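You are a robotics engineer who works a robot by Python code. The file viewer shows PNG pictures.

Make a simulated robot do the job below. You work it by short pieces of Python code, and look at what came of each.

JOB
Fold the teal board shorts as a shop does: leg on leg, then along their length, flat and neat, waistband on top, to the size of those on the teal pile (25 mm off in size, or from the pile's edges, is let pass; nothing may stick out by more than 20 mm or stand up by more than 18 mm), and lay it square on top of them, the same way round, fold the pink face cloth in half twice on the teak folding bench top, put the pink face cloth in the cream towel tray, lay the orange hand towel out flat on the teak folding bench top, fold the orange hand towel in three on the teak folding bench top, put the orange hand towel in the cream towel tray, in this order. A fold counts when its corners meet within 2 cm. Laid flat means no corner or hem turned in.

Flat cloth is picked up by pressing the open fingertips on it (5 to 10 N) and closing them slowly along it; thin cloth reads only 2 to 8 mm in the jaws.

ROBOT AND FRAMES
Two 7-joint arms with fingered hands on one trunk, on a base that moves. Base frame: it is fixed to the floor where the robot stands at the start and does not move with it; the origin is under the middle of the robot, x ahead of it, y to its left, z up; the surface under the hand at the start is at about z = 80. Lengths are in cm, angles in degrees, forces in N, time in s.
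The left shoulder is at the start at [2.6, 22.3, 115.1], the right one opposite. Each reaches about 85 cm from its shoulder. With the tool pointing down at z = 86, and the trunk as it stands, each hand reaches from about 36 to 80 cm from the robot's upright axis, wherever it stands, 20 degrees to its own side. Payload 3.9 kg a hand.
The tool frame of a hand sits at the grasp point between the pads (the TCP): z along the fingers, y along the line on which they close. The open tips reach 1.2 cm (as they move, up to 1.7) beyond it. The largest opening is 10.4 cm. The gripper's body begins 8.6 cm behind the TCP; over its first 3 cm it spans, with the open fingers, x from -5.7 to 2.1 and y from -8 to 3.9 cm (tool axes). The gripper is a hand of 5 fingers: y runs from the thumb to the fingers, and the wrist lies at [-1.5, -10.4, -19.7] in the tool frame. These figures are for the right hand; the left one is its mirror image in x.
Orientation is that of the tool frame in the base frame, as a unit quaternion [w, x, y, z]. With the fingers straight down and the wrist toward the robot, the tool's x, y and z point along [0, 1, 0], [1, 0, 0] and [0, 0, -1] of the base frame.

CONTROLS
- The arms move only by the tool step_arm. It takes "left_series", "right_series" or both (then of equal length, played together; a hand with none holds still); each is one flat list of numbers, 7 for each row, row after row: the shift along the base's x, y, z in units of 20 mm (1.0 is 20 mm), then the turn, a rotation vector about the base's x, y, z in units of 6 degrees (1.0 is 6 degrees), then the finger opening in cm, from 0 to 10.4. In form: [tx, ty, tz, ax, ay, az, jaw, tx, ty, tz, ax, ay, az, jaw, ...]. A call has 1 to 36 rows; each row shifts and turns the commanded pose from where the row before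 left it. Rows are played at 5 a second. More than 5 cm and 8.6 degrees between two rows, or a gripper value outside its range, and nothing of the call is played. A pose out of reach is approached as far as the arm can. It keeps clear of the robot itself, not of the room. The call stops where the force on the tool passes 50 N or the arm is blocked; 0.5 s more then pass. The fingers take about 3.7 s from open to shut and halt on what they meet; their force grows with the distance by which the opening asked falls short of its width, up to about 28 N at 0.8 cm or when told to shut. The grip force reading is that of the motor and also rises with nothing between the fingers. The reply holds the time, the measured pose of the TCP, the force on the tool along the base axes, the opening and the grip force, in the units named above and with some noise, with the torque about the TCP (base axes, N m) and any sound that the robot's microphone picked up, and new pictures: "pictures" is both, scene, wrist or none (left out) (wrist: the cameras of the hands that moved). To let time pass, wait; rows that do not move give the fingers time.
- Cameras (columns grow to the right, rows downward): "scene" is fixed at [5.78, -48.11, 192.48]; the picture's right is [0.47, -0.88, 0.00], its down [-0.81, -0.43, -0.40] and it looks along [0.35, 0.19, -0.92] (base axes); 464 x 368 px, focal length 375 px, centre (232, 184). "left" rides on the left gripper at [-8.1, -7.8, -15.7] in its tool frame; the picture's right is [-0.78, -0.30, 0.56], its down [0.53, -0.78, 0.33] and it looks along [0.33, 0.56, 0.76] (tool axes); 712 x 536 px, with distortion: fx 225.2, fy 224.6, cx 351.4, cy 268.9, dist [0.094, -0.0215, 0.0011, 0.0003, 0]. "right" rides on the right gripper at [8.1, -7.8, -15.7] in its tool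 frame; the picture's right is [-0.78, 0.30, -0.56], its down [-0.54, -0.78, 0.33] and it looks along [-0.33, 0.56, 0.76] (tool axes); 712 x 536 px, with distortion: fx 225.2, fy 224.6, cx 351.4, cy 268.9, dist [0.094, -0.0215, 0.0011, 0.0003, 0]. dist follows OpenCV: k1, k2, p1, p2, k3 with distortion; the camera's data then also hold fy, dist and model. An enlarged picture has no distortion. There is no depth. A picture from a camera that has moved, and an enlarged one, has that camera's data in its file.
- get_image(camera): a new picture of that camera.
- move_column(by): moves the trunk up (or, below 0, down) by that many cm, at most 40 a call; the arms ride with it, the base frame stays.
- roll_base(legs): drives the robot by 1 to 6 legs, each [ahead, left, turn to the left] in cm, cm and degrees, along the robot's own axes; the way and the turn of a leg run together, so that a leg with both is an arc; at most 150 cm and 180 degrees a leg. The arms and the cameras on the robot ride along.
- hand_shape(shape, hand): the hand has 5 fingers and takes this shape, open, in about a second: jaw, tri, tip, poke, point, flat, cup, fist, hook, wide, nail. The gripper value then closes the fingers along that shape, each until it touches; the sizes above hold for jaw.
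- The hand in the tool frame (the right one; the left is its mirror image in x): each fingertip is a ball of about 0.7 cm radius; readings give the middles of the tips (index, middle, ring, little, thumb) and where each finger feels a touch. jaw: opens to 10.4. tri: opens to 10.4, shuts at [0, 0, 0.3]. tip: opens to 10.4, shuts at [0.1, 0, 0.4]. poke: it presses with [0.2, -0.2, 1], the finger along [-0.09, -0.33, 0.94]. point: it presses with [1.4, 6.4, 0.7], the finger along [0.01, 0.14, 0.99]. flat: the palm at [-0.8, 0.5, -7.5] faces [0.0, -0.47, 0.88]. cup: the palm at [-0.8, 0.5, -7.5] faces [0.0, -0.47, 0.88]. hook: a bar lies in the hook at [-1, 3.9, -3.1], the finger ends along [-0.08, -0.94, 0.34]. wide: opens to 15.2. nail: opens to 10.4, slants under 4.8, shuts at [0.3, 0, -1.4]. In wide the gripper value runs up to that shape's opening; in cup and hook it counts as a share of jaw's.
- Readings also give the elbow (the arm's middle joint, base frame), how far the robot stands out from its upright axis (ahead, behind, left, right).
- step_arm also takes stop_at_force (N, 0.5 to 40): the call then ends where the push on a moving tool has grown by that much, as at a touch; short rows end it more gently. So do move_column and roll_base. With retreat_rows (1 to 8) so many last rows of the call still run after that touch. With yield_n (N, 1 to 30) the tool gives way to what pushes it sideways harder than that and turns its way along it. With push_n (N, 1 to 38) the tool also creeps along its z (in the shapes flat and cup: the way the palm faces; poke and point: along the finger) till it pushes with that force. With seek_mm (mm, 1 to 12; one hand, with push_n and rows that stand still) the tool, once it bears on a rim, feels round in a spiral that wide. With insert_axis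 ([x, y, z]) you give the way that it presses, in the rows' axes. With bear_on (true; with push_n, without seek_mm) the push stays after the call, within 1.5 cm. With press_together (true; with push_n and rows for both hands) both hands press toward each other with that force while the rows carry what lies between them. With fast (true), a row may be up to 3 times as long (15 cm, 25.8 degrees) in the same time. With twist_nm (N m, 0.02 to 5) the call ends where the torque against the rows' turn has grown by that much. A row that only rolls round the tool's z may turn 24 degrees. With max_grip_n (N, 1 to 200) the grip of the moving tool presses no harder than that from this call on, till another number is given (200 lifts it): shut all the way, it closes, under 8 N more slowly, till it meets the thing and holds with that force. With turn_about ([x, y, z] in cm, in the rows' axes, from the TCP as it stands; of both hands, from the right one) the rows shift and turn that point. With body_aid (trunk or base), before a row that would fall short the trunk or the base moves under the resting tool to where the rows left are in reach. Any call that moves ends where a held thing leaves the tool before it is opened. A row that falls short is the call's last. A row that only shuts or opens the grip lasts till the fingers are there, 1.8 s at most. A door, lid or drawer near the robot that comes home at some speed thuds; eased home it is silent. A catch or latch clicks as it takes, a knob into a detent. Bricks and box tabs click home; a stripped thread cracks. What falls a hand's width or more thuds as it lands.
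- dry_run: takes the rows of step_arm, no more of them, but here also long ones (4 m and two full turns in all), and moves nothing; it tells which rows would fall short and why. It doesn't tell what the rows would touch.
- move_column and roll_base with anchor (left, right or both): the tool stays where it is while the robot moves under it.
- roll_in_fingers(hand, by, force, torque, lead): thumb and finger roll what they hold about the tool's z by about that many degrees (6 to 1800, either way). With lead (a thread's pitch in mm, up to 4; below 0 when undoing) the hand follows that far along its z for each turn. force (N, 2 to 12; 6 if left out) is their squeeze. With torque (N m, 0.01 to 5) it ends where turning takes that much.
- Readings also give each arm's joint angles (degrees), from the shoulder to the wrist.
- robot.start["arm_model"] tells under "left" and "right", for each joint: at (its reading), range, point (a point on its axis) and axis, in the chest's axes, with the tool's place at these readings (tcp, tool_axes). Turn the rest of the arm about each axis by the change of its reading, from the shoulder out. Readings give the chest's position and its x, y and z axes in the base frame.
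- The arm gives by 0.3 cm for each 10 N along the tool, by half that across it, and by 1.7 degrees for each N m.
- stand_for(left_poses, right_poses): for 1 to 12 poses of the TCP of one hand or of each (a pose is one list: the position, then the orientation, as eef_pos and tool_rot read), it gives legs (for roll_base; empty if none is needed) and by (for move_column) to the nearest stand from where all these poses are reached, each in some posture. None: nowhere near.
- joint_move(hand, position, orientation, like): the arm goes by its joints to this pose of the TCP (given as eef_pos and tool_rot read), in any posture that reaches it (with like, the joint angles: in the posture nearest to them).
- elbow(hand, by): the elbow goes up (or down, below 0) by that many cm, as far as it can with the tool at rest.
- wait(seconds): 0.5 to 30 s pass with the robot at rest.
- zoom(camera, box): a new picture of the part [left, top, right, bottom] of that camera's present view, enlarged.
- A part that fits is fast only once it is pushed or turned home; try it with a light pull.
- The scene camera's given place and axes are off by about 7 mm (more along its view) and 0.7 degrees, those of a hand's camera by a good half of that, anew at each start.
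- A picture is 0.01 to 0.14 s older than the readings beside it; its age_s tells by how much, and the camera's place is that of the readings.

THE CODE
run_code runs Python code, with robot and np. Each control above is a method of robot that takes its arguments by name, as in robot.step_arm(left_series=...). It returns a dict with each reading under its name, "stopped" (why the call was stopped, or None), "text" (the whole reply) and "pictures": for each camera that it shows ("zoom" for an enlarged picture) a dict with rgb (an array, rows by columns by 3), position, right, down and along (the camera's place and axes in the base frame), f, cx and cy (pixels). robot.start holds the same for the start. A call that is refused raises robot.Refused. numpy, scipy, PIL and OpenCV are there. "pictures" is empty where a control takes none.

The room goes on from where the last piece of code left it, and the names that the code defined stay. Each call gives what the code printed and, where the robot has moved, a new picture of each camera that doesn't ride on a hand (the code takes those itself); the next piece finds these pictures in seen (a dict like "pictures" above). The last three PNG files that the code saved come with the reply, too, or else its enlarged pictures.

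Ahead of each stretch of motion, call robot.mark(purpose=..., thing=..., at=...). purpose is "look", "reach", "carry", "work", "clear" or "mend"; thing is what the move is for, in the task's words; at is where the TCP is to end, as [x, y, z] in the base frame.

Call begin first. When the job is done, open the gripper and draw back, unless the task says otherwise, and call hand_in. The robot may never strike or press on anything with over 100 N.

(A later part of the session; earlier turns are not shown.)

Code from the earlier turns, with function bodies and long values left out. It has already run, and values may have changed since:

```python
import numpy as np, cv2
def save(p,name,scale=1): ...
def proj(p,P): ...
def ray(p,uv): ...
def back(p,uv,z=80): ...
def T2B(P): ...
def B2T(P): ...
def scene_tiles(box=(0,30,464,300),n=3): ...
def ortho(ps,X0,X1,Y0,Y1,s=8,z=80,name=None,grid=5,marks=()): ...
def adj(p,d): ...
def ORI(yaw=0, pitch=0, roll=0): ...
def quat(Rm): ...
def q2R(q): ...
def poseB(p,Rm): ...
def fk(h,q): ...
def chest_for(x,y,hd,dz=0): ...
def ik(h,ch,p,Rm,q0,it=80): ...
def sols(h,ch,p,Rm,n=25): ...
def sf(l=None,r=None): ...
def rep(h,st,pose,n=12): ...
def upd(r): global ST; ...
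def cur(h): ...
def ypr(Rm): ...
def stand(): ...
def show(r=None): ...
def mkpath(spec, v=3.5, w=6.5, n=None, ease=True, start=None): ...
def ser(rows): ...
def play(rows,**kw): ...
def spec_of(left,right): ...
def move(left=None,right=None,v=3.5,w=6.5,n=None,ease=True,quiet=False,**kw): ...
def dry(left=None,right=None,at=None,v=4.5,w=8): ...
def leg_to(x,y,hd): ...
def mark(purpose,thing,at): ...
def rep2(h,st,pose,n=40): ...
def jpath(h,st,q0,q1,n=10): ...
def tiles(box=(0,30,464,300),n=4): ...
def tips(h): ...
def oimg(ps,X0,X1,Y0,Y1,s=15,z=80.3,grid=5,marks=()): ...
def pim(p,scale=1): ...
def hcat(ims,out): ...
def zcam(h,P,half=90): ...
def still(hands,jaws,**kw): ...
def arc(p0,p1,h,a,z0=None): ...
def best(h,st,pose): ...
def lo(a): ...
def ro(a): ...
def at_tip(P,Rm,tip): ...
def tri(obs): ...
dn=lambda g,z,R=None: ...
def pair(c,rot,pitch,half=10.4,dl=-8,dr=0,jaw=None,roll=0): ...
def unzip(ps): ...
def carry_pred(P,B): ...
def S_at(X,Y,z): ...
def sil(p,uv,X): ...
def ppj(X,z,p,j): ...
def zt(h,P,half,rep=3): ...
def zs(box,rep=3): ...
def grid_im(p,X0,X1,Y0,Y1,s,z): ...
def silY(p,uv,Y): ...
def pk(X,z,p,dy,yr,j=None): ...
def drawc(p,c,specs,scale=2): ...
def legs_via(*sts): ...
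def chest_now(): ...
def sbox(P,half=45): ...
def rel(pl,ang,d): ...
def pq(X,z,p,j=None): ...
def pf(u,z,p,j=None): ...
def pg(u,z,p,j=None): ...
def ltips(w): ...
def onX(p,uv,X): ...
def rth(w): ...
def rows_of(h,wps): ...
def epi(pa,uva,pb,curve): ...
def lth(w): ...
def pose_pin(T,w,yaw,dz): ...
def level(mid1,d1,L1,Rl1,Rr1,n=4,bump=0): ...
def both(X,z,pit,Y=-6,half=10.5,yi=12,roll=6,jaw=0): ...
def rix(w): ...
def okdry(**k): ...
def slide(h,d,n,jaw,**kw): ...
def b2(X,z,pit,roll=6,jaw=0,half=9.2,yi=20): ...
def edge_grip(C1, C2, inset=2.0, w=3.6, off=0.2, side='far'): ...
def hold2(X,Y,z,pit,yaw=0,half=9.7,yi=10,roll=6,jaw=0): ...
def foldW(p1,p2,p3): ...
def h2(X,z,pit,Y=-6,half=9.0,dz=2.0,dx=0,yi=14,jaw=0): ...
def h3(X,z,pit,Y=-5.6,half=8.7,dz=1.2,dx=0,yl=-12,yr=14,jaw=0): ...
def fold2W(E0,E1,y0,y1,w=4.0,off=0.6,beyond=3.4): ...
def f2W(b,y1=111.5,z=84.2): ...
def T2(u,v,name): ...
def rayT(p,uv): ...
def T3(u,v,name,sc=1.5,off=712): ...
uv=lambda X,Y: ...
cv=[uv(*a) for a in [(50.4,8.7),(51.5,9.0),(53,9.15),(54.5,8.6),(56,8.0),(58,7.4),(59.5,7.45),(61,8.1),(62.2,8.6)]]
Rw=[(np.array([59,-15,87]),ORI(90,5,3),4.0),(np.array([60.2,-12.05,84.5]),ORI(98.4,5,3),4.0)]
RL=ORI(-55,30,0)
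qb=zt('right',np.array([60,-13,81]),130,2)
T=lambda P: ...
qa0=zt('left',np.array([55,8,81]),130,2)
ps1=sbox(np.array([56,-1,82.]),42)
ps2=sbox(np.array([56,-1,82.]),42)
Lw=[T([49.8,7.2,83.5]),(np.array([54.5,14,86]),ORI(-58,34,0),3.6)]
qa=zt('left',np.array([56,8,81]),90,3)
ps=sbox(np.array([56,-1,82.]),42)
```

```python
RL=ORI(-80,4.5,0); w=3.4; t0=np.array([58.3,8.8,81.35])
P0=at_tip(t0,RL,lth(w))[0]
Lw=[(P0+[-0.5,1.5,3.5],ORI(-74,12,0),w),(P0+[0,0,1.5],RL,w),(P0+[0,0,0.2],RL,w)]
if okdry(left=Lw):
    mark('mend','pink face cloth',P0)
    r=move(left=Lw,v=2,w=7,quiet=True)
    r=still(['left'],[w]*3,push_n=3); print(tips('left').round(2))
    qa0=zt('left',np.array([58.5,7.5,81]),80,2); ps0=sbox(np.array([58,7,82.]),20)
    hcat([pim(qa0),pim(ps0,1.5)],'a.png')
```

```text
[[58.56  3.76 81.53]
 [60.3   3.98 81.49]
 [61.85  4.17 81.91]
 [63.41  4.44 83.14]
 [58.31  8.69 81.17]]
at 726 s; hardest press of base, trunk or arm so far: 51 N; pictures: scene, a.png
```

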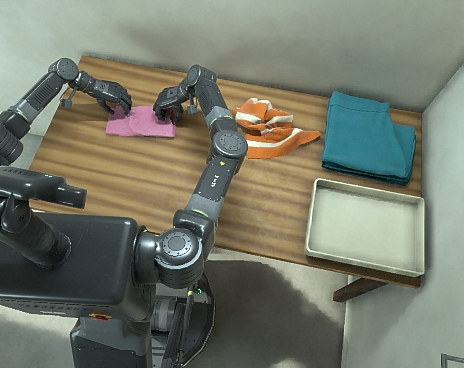

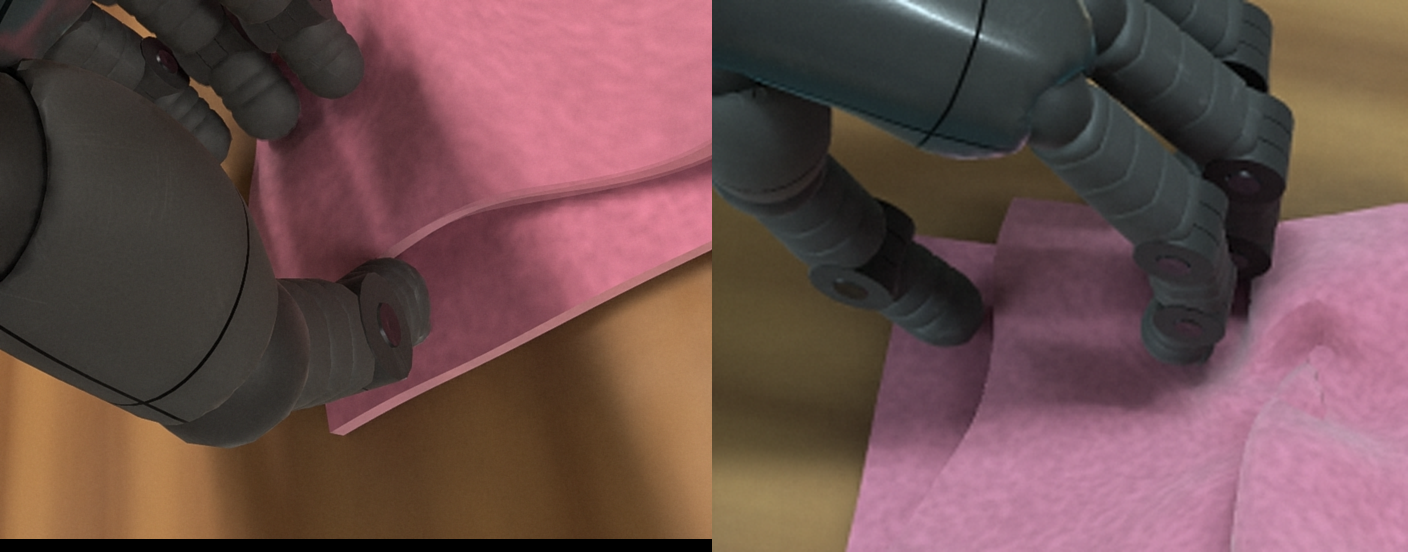

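```python
yd=RL[:,1].copy(); yd[2]=0; yd/=np.linalg.norm(yd)
js=list(np.linspace(3.4,0.7,7)[1:])+[0,0]
d=T2B(yd*1.25/6)/2
rows=np.array([[*d,0,0,0,j] if i<6 else [0,0,0,0,0,0,j] for i,j in enumerate(js)])
r=play({'left':rows},push_n=3,max_grip_n=11); show(r); print(tips('left').round(2))
qa0=zt('left',np.array([58.5,6.5,81]),80,2)
p,Rm=cur('left')
r=move(left=[(p+[0,0.2,1.0],ORI(-79,10,0),0),(p+[-0.6,1.6,1.2],ORI(-77,16,0),0)],n=5)
qa=zt('left',np.array([57,8,81]),110,2); ps=sbox(np.array([56,5,82.]),28)
hcat([pim(qa0),pim(qa)],'a.png'); hcat([pim(ps,1.5)],'b.png')
```

```text
stopped: None
t 728.1 stand [  0.76 -11.91   8.4 ] chest z 115.82
left [59.02  5.01 81.55] ypr [-79.9   4.8   0.2] w 0.9 gf 10.9 F [ 0.2 -0.1  3. ] elb [ 29.  23. 104.] q [ 71  17 -69  42 106 -69 -76]
right [ 60.21 -11.75  81.52] ypr [98.8  5.3  3. ] w 3.26 gf 0.5 F [0.1 2.6 6.8] elb [ 38. -37. 105.] q [ 74  17 -76  40 114 -71 -78]
[[58.63  3.76 81.32]
 [60.32  4.36 81.35]
 [61.74  4.73 81.6 ]
 [63.4   4.95 82.89]
 [58.84  5.53 81.4 ]]
stopped: None
t 729.6 stand [  0.76 -11.91   8.4 ] chest z 115.82
left [58.42  6.64 82.65] ypr [-77.1  15.8   0. ] w 0.45 gf 11.0 F [ 0.2 -0.1  0.2] elb [ 26.  26. 103.] q [ 66  23 -62  46 112 -68 -80]
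right [ 60.2  -11.75  81.54] ypr [98.6  5.3  3. ] w 3.23 gf 0.5 F [1.2 2.4 5.6] elb [ 38. -37. 105.] q [ 74  17 -76  41 114 -71 -78]
at 730 s; hardest press of base, trunk or arm so far: 51 N; pictures: scene, a.png, b.png
```

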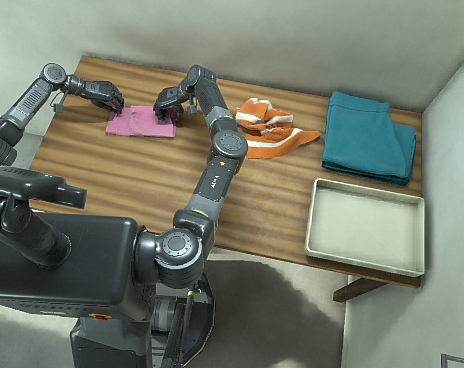

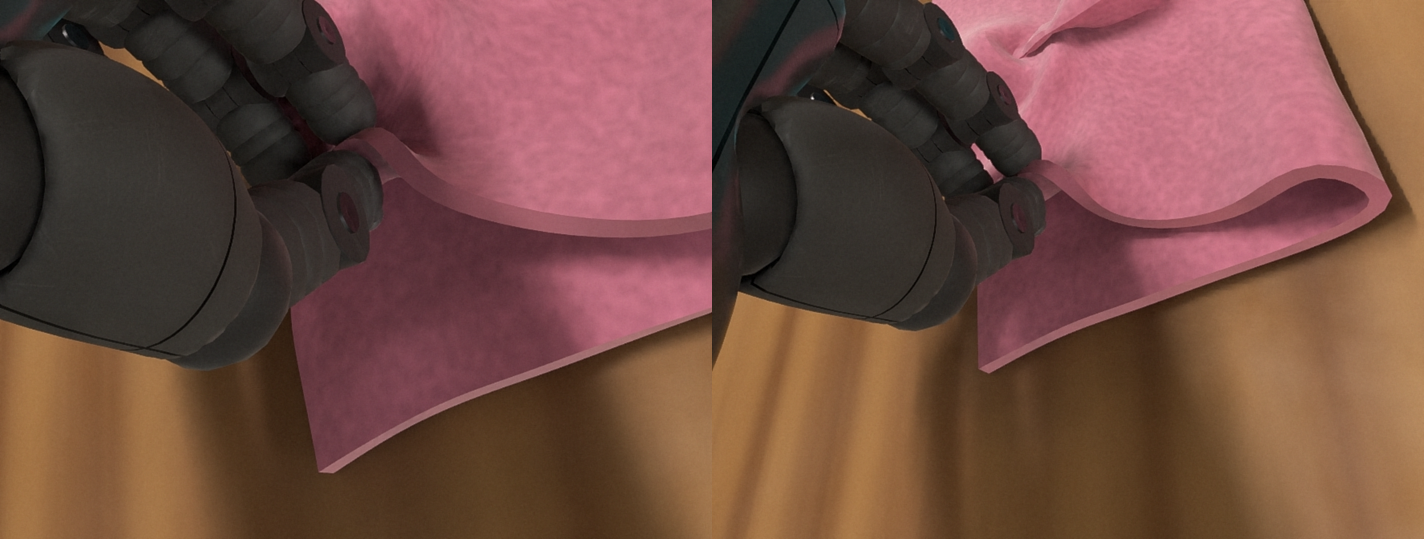

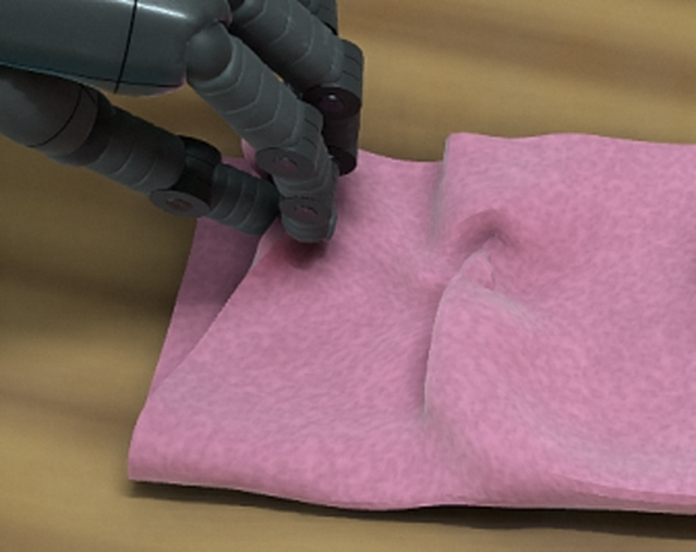

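```python
p,Rm=cur('left')
r=move(left=[(p+[-0.7,2.5,-0.2],ORI(-75,22,0),0)],n=6)
qa=zt('left',np.array([57,8,81]),120,2); ps=sbox(np.array([57,0,82.]),36); qb=zt('right',np.array([60,-11,81]),110,1)
hcat([pim(qa),pim(qb)],'a.png'); hcat([pim(ps,2)],'b.png'); print(tips('right').round(2))
```

```text
stopped: None
t 731.3 stand [  0.76 -11.91   8.4 ] chest z 115.82
left [57.74  9.04 82.37] ypr [-75.2  22.2   0.2] w 0.38 gf 11.2 F [ 0.2 -2.2 -0.1] elb [ 25.  27. 101.] q [ 62  26 -56  47 117 -69 -85]
right [ 60.19 -11.74  81.55] ypr [98.6  5.3  3. ] w 3.26 gf 0.6 F [1.  3.  5.7] elb [ 38. -37. 105.] q [ 74  17 -76  41 114 -71 -78]
[[ 59.24  -9.41  81.43]
 [ 60.88  -9.39  81.31]
 [ 62.65  -9.54  81.58]
 [ 64.27  -9.28  82.71]
 [ 60.51 -13.93  81.07]]
at 731 s; hardest press of base, trunk or arm so far: 51 N; pictures: scene, a.png, b.png
```

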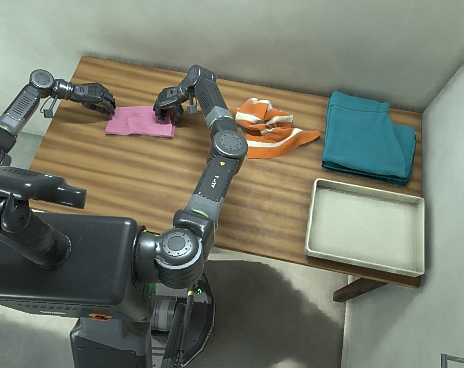

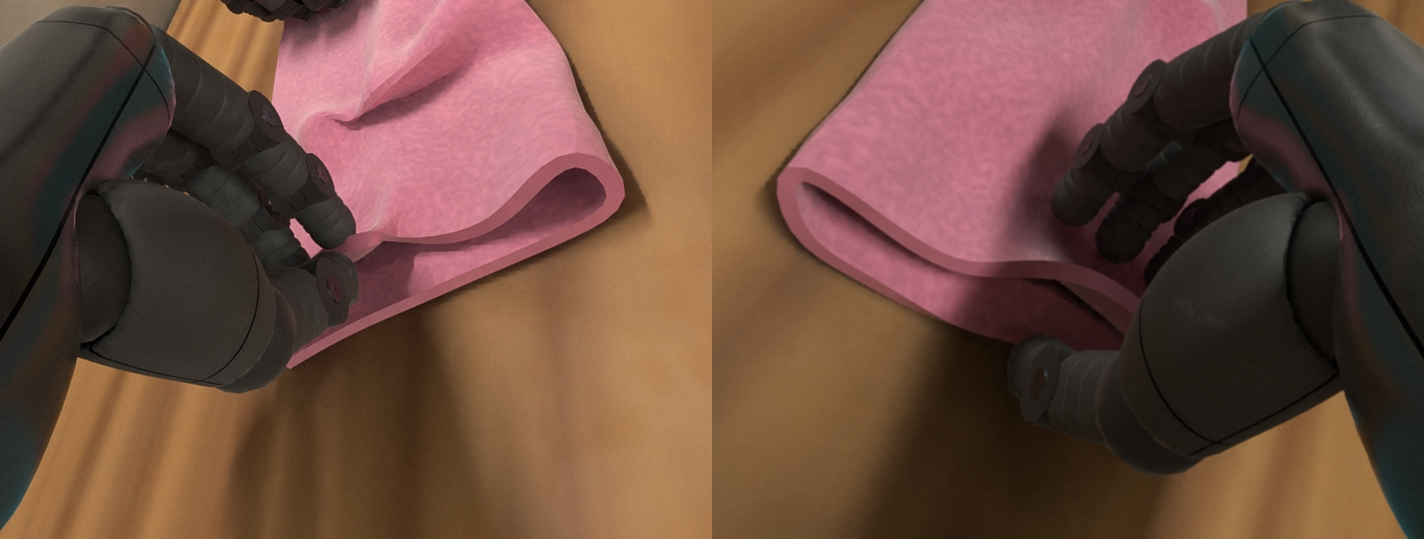

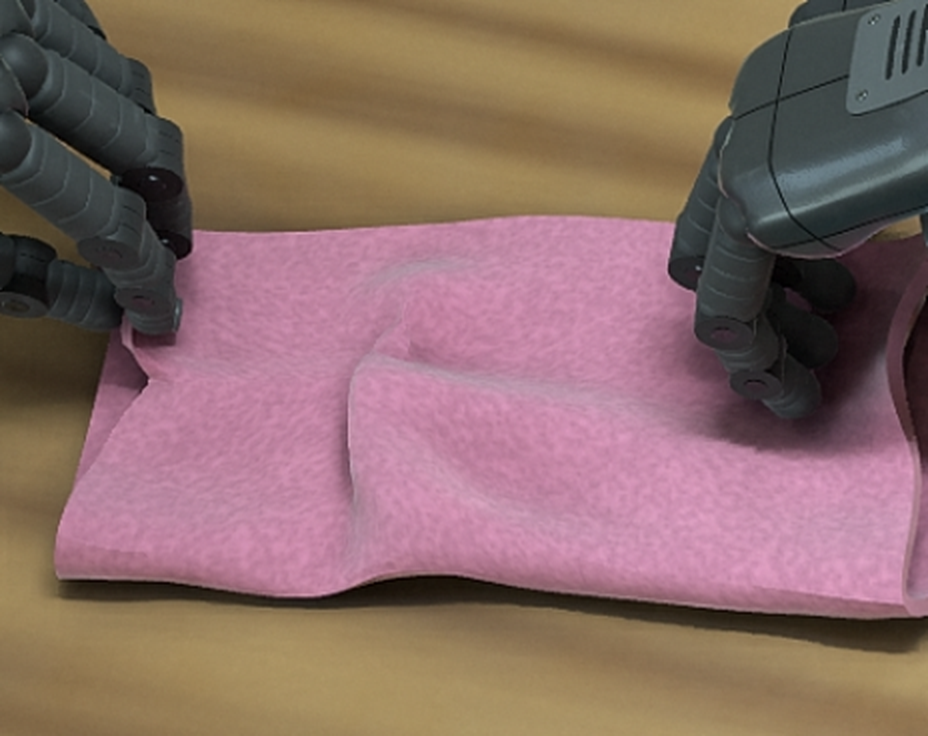

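```python
p,Rm=cur('left')
r=move(left=[(p+[-0.1,0.2,-0.75],ORI(-76,8,0),0)],n=3,ease=False,quiet=True)
p,Rm=cur('left')
mark('clear','pink face cloth',[54.5,16.5,87])
r=move(left=[(p+[-0.25,1.1,0.1],ORI(-76,4,0),2.8)],n=5,ease=False,quiet=True)
r=move(left=[(p+[-0.3,1.3,2.5],ORI(-74,8,0),3.0),(np.array([54.5,18.5,86.8]),ORI(-48,31,0),3.0)],v=2.8,w=7)
qa=zt('left',np.array([56,8,81]),80,3); ps=sbox(np.array([56,-1,82.]),42)
hcat([pim(qa),oimg([ps],44,70,-18,16,s=22,grid=2)],'a.png')
```

```text
stopped: None
t 736.4 stand [  0.76 -11.91   8.4 ] chest z 115.81
left [54.49 18.6  86.76] ypr [-47.7  30.7   0.2] w 2.88 gf 0.1 F [-0.  -0.4  0.2] elb [ 13.  37. 100.] q [ 46  50 -46  79 120 -42 -67]
right [ 60.18 -11.73  81.54] ypr [98.6  5.2  3. ] w 3.23 gf 0.8 F [1.2 2.1 5.6] elb [ 38. -37. 105.] q [ 74  17 -76  40 114 -71 -78]
at 736 s; hardest press of base, trunk or arm so far: 51 N; pictures: scene, a.png
```

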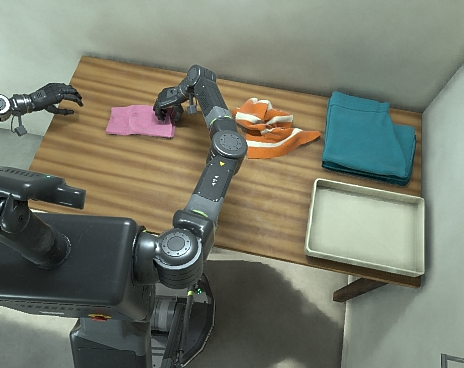

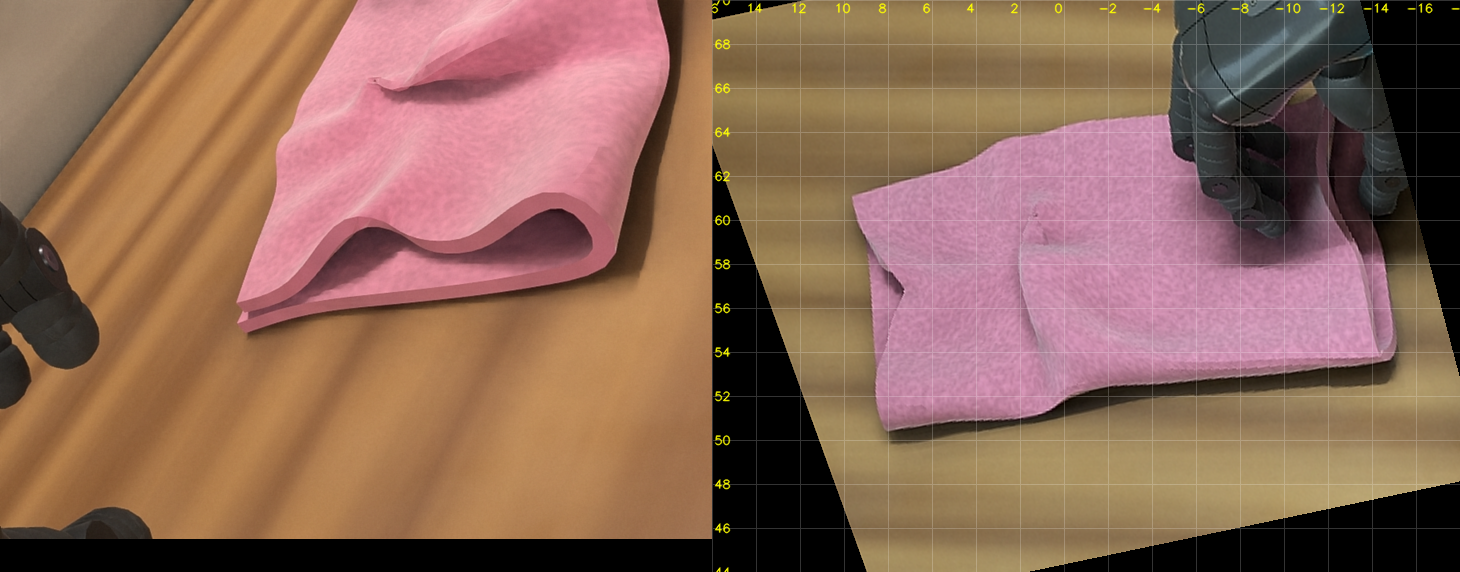

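```python
mark('reach','pink face cloth',cur('right')[0])
r=still(['right'],list(np.linspace(3.2,0,8))+[0],push_n=6,max_grip_n=13); show(r); print(tips('right').round(2))
qb=zt('right',cur('right')[0],110,2); qa=zt('left',np.array([56,7,81]),80,3); ps=sbox(np.array([56,-1,82.]),42)
hcat([pim(qb),pim(qa)],'a.png'); hcat([oimg([ps],44,70,-18,16,s=26,grid=2)],'b.png')
```

```text
stopped: None
t 738.9 stand [  0.76 -11.91   8.4 ] chest z 115.81
left [54.47 18.6  86.75] ypr [-47.9  30.7   0.2] w 2.88 gf 0.2 F [ 0.1 -0.4  0.3] elb [ 13.  37. 100.] q [ 46  50 -46  79 120 -42 -67]
right [ 60.18 -11.77  81.57] ypr [98.7  5.2  2.9] w 1.47 gf 12.9 F [0.9 2.1 7. ] elb [ 38. -37. 105.] q [ 74  17 -76  40 114 -71 -78]
[[ 59.28 -10.44  81.46]
 [ 61.05 -10.32  81.35]
 [ 62.78 -10.18  81.57]
 [ 64.4  -10.01  82.59]
 [ 60.24 -12.41  81.54]]
at 739 s; hardest press of base, trunk or arm so far: 51 N; pictures: scene, a.png, b.png
```

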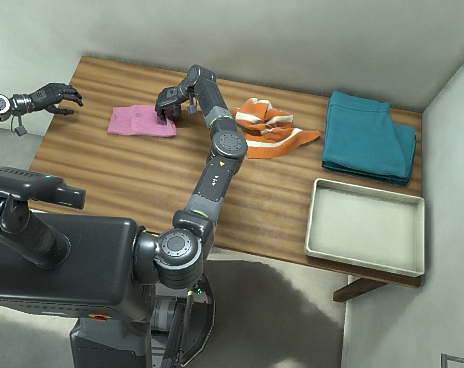

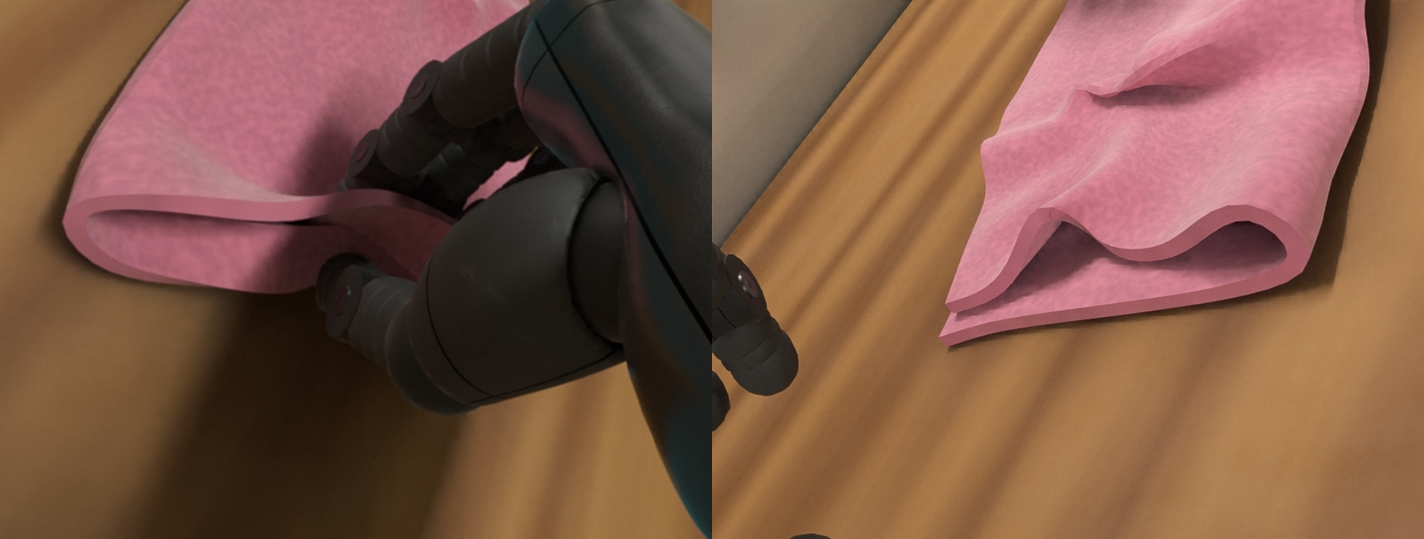

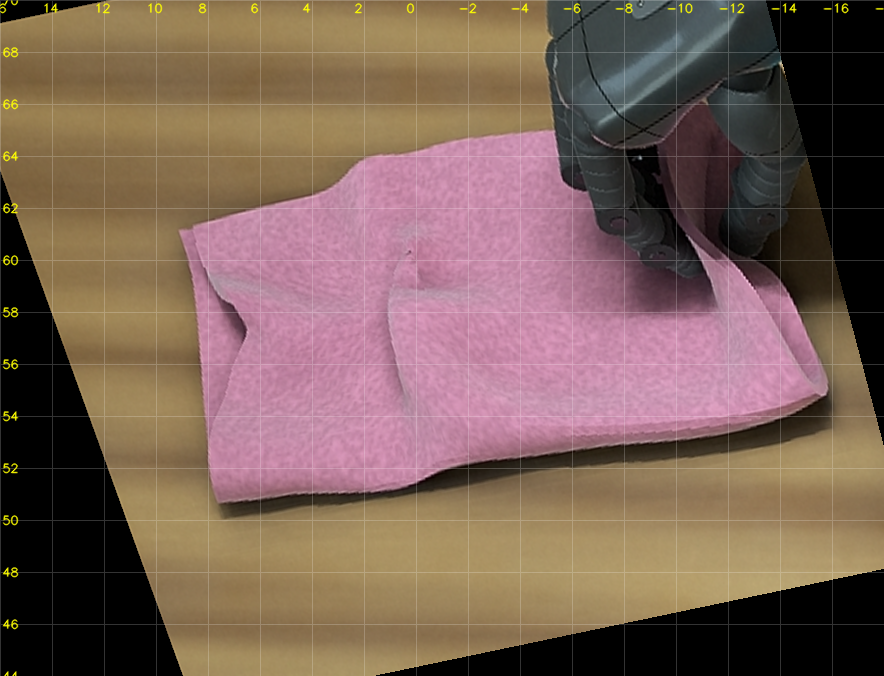

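```python
u2=np.array([-0.156,0.988,0]); F2=np.array([56.63,6.26,83.7])
Rw=[(np.array([60.0,-10.6,84.5]),ORI(98.6,3,3),0),(np.array([58.5,-2.8,90.3]),ORI(99,-3,3),0),(F2-u2*1.7+[0,0,1.7],ORI(99,-8,3),0),(F2,ORI(99,-9,3),0),(F2+u2*1.7+[0,0,0.6],ORI(99,-7,3),4),(F2+u2*1.0+[0,0,4],ORI(95,0,3),4)]
ok=okdry(right=Rw)
if not ok:
    print(okdry(right=Rw,at=(5,-11.3,8.4)))
    mark('work','pink face cloth',F2)
    r=upd(robot.roll_base(legs=[[4.5,0,0]],anchor='both')); show(r)
    ok=okdry(right=Rw)
if ok:
    mark('work','pink face cloth',F2)
    r=move(right=Rw[:3],v=1.8)
qa=zt('left',np.array([56,5,83]),100,2); qb=zt('right',np.array([56,2,83]),150,2)
ps=sbox(np.array([57,2,82.]),36); hcat([pim(qa),pim(qb)],'a.png'); hcat([pim(ps,2)],'b.png')
```

```text
rows 7 right hand would fall short: row 6 (row 6: the arm is stretched; short by 2.4 cm and 1.0 degrees; another posture of the arm reaches the last pose; with body_aid the robot looks for a place from which the rows are in reach)

True
stopped: None
t 740.6 stand [  5.43 -11.3    8.4 ] chest z 115.81
left [54.43 18.61 86.75] ypr [-47.7  30.7   0.2] w 2.88 gf 0.1 F [ 0.1 -0.2  0.1] elb [ 13.  39. 101.] q [ 39  57 -44  90 120 -38 -64]
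right [ 60.22 -11.83  81.61] ypr [98.5  5.   2.8] w 1.12 gf 13.5 F [2.3 2.4 7.1] elb [ 41. -42. 105.] q [ 70  27 -76  62 111 -65 -68]
stopped: None
t 743.8 stand [  5.42 -11.3    8.4 ] chest z 115.83
left [54.52 18.62 86.7 ] ypr [-47.8  30.6   0.1] w 2.88 gf 0.1 F [ 0.   0.  -0.1] elb [ 13.  39. 101.] q [ 39  57 -44  90 120 -37 -64]
right [56.98  4.6  85.35] ypr [99.1 -7.9  3.1] w 0.99 gf 13.2 F [1.1 0.2 0. ] elb [ 43. -27. 109.] q [ 81   1 -85  51 101 -66 -46]
at 744 s; hardest press of base, trunk or arm so far: 51 N; pictures: scene, a.png, b.png
```

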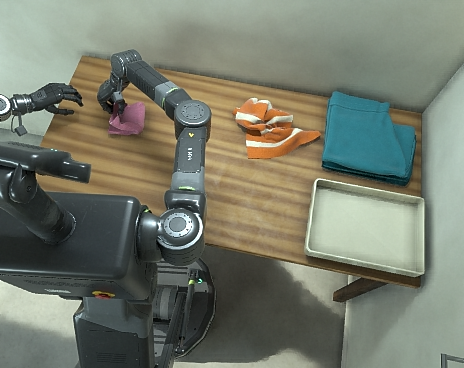

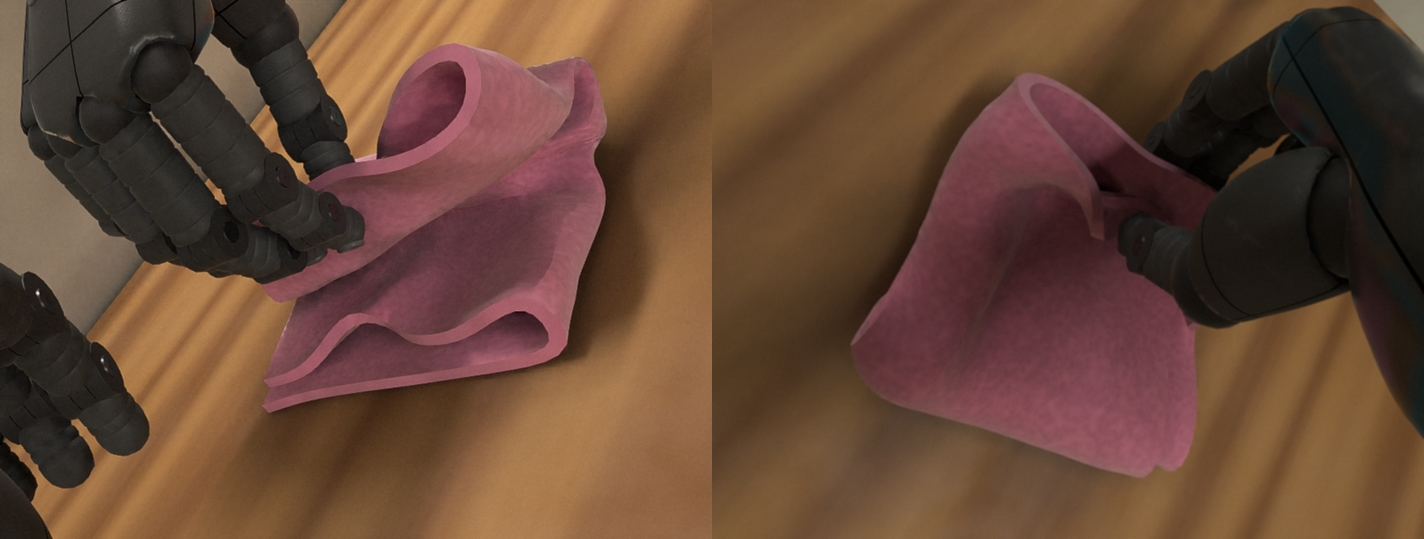

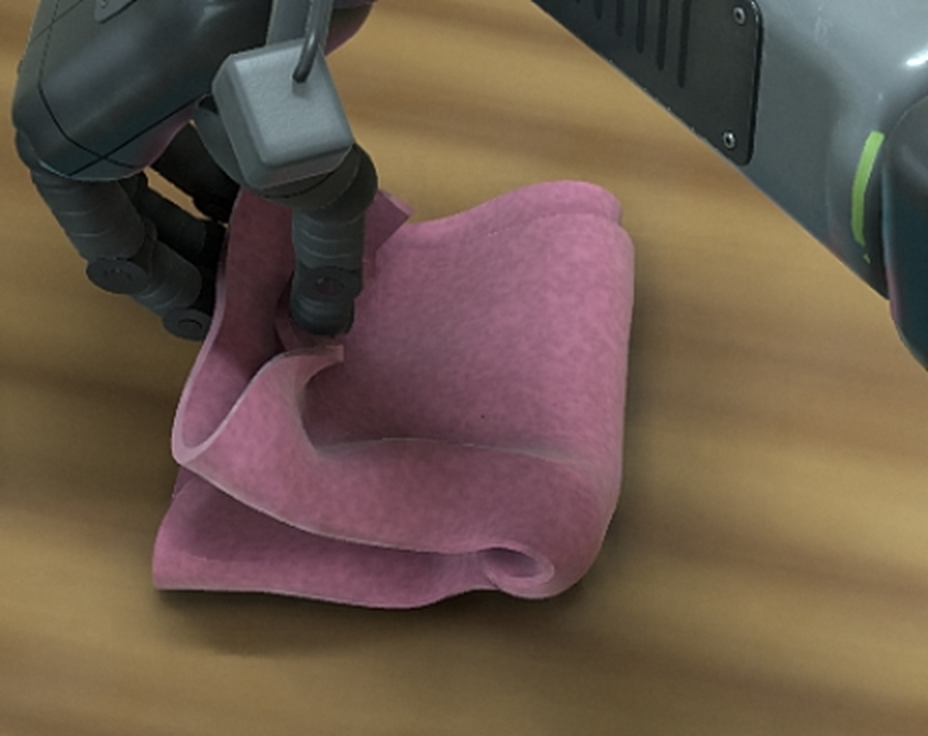

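```python
print('AL',B2T(back(qa,(263,404),80.5)[0]),'BL',B2T(back(qa,(264,381),81.1)[0]))
print('spineL',tri([(qa,(567,347)),(ps,(155/2,588/2))]))
print('held spine',tri([(qa,(470,52)),(ps,(186/2,466/2))]), tri([(qb,(1022-712,74)),(ps,(178/2,455/2))]))
print('flap near',tri([(qb,(1098-712,237)),(ps,(343/2,355/2))]))
print('AR',[B2T(back(ps,(410/2,212/2),z)[0]).round(1) for z in (84,85,86)])
print(tips('right').round(1))
```

```text
AL [60.75  8.66 80.5 ] BL [60.62  8.05 81.1 ]
spineL (array([50.29,  7.16, 80.59]), [6.6, 2.9])
held spine (array([50.25,  3.97, 88.14]), [4.8, 2.4]) (array([50.54,  4.53, 87.94]), [7.0, 4.1])
flap near (array([56.12,  3.18, 84.47]), [11.4, 7.4])
AR [array([61.3,  2.7, 84. ]), array([60.6,  2.3, 85. ]), array([60. ,  1.8, 86. ])]
[[56.2  5.8 85. ]
 [57.8  5.8 84.8]
 [59.6  5.7 85.1]
 [61.1  6.3 86.2]
 [57.   3.9 85.4]]
at 744 s; hardest press of base, trunk or arm so far: 51 N; pictures: none, as the robot has not moved
```

```python
F2=np.array([57.05,6.35,83.7]); RE=ORI(99,-9,3)
r=move(right=[(F2,RE,0)],n=4,quiet=True)
mark('clear','pink face cloth',F2+[0,0,5])
r=move(right=[(F2+u2*0.1+[0,0,0.05],RE,1.3),(F2+u2*1.3+[0,0,0.5],ORI(99,-4,3),3.8)],n=7,ease=False,quiet=True)
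qa0=zt('left',np.array([56,5,83]),90,1)
r=move(right=[(F2+u2*0.7+[0,0,1.7],ORI(99,0,3),4.0),(F2-u2*0.3+[0,0,3.2],ORI(98,3,3),4.2)],n=5)
qa=zt('left',np.array([56,6,82.5]),70,3); qb=zt('right',np.array([56,3,83]),130,2)
ps=sbox(np.array([57,3,82.]),28); hcat([pim(qa0),pim(qa)],'a.png'); hcat([pim(ps,2),pim(qb)],'b.png')
```

```text
stopped: None
t 748.6 stand [  5.42 -11.3    8.4 ] chest z 115.83
left [54.51 18.6  86.71] ypr [-47.9  30.7   0. ] w 2.88 gf 0.0 F [0. 0. 0.] elb [ 13.  39. 101.] q [ 39  57 -44  90 120 -37 -64]
right [57.07  6.07 86.87] ypr [98.1  3.1  2.9] w 4.13 gf 0.0 F [ 1.2  0.8 -0.3] elb [ 43. -29. 107.] q [ 77   5 -79  54 103 -62 -49]
at 749 s; hardest press of base, trunk or arm so far: 51 N; pictures: scene, a.png, b.png
```

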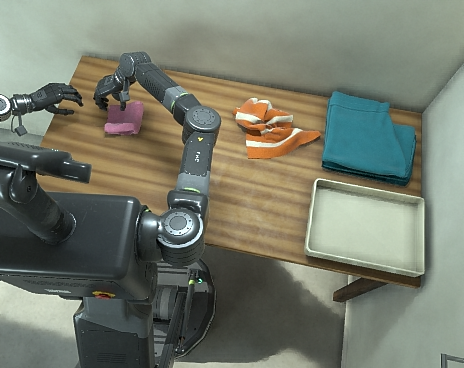

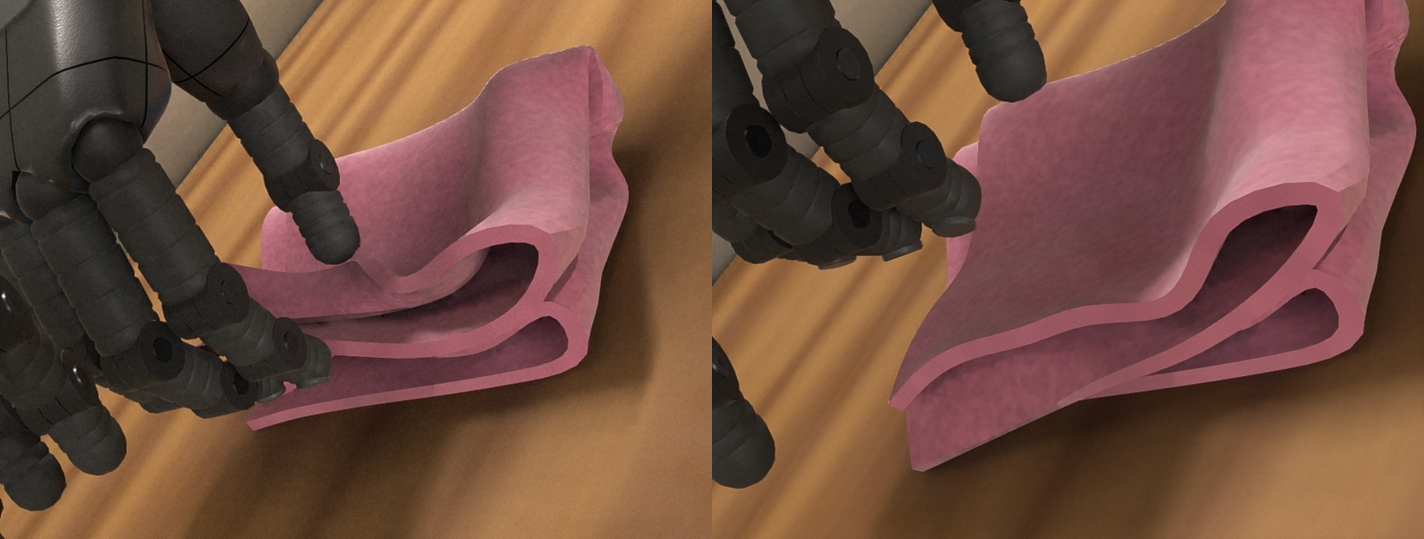

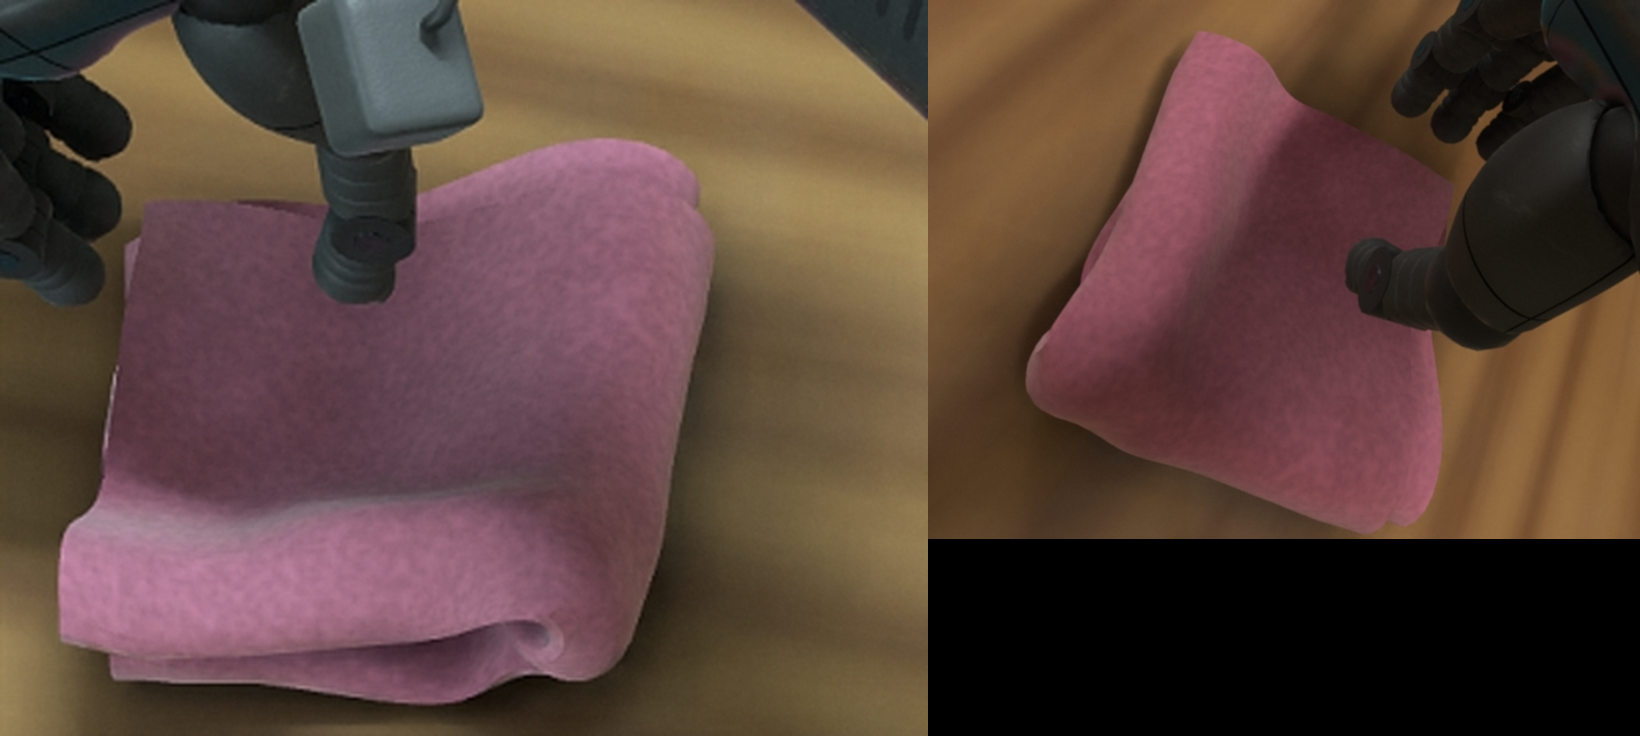

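```python
qa=zt('left',(60,8.5,81),45); qb=zt('right',(60,8.5,81),60); ps=sbox((58,5,81),39)
print(qa['rgb'].shape,qb['rgb'].shape,ps['rgb'].shape)
hcat([pim(qa),pim(qb)],'a.png'); hcat([pim(ps,3)],'b.png')
```

```text
(539, 712, 3) (539, 712, 3) (368, 464, 3)
at 749 s; hardest press of base, trunk or arm so far: 51 N; pictures: a.png, b.png
```

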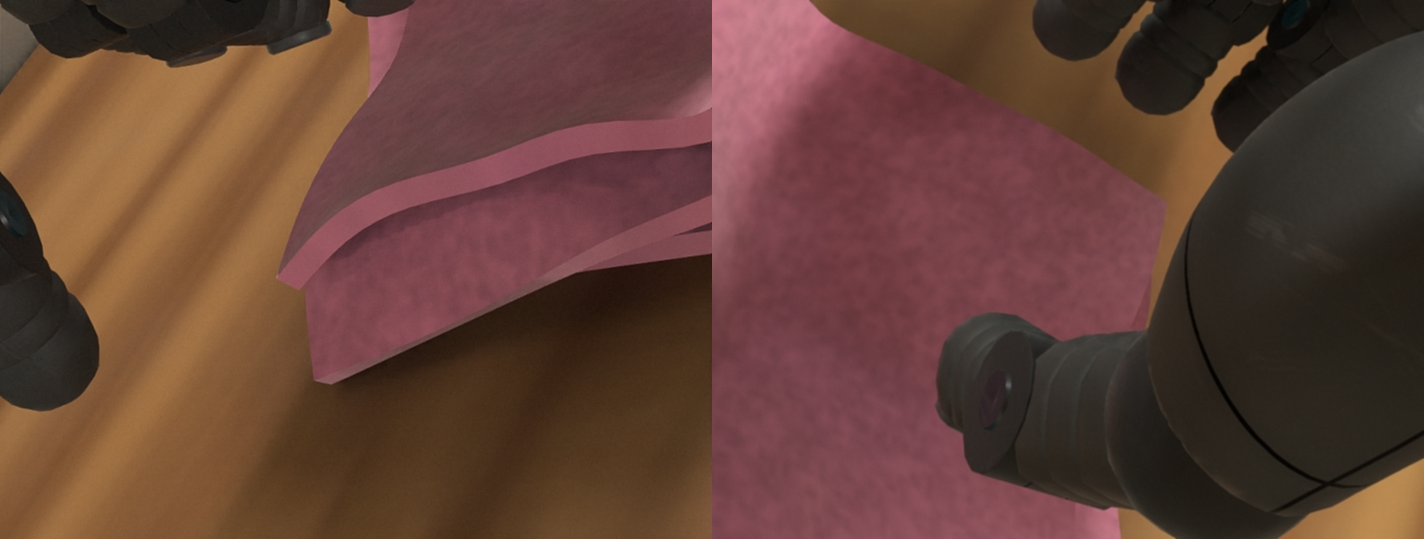

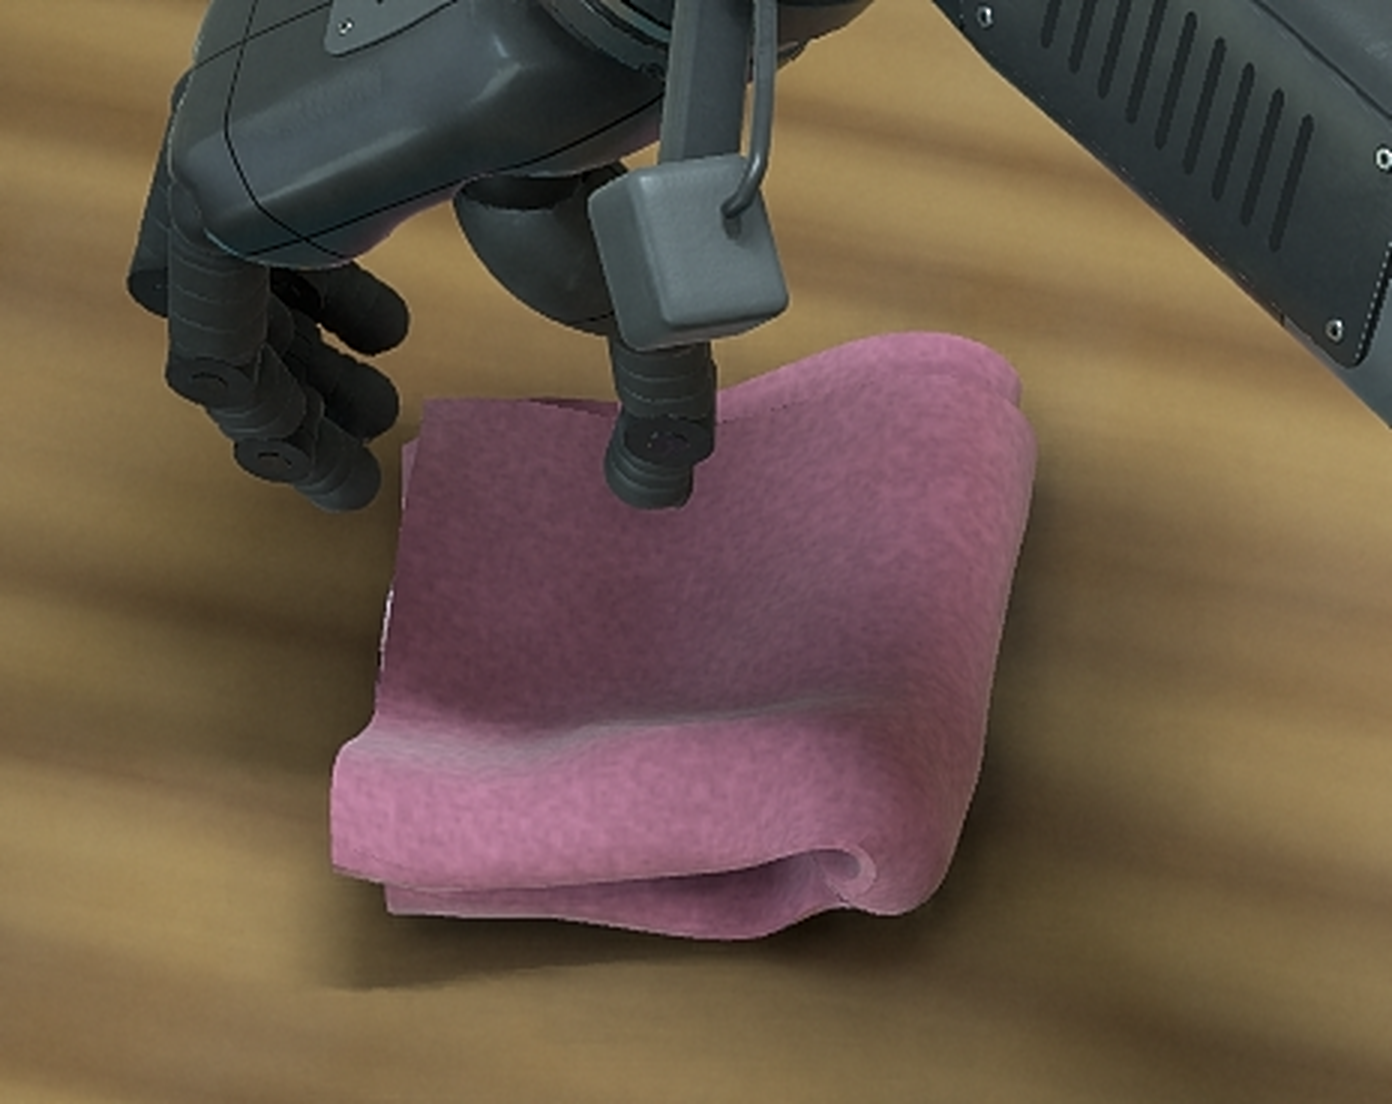

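```python
AR=tri([(qa,np.array([279,276.])),(qb,np.array([454,204.])),(ps,np.array([424/3,400/3]))]); print('AR',AR)
print(tri([(qa,np.array([279,276.])),(qb,np.array([454,204.]))]))
BR=tri([(qa,np.array([315,381.])),(ps,np.array([404/3,446/3]))]); print('BR',BR)
for z in (80,80.3,80.6,81): print(z,B2T(back(qa,[315,381],z)),B2T(back(qa,[332,384],z)),B2T(back(ps,[404/3,446/3],z)))
qa2=zt('left',(58,8.5,81),80)
im=pim(qa2,2); 
from PIL import ImageDraw
d=ImageDraw.Draw(im)
for P,c in [((61,9.1,80.3),'cyan'),((60.5,8.7,80.7),'yellow')]:
    u=proj(qa2,T2B(np.array(P)))*2; d.ellipse([u[0]-4,u[1]-4,u[0]+4,u[1]+4],outline=c)
im.save('a.png')
```

```text
AR (array([60.58,  9.82, 82.38]), [20.0, 20.5, 4.5])
(array([60.4 ,  9.97, 82.46]), [19.4, 16.4])
BR (array([60.6 , 10.5 , 80.49]), [9.9, 2.7])
80 [[61.03 10.1  80.  ]] [[60.58 10.17 80.  ]] [[61.07 10.88 80.  ]]
80.3 [[60.62 10.36 80.3 ]] [[60.18 10.42 80.3 ]] [[60.89 10.72 80.3 ]]
80.6 [[60.21 10.62 80.6 ]] [[59.78 10.68 80.6 ]] [[60.71 10.56 80.6 ]]
81 [[59.66 10.96 81.  ]] [[59.24 11.02 81.  ]] [[60.47 10.35 81.  ]]
at 749 s; hardest press of base, trunk or arm so far: 51 N; pictures: a.png
```

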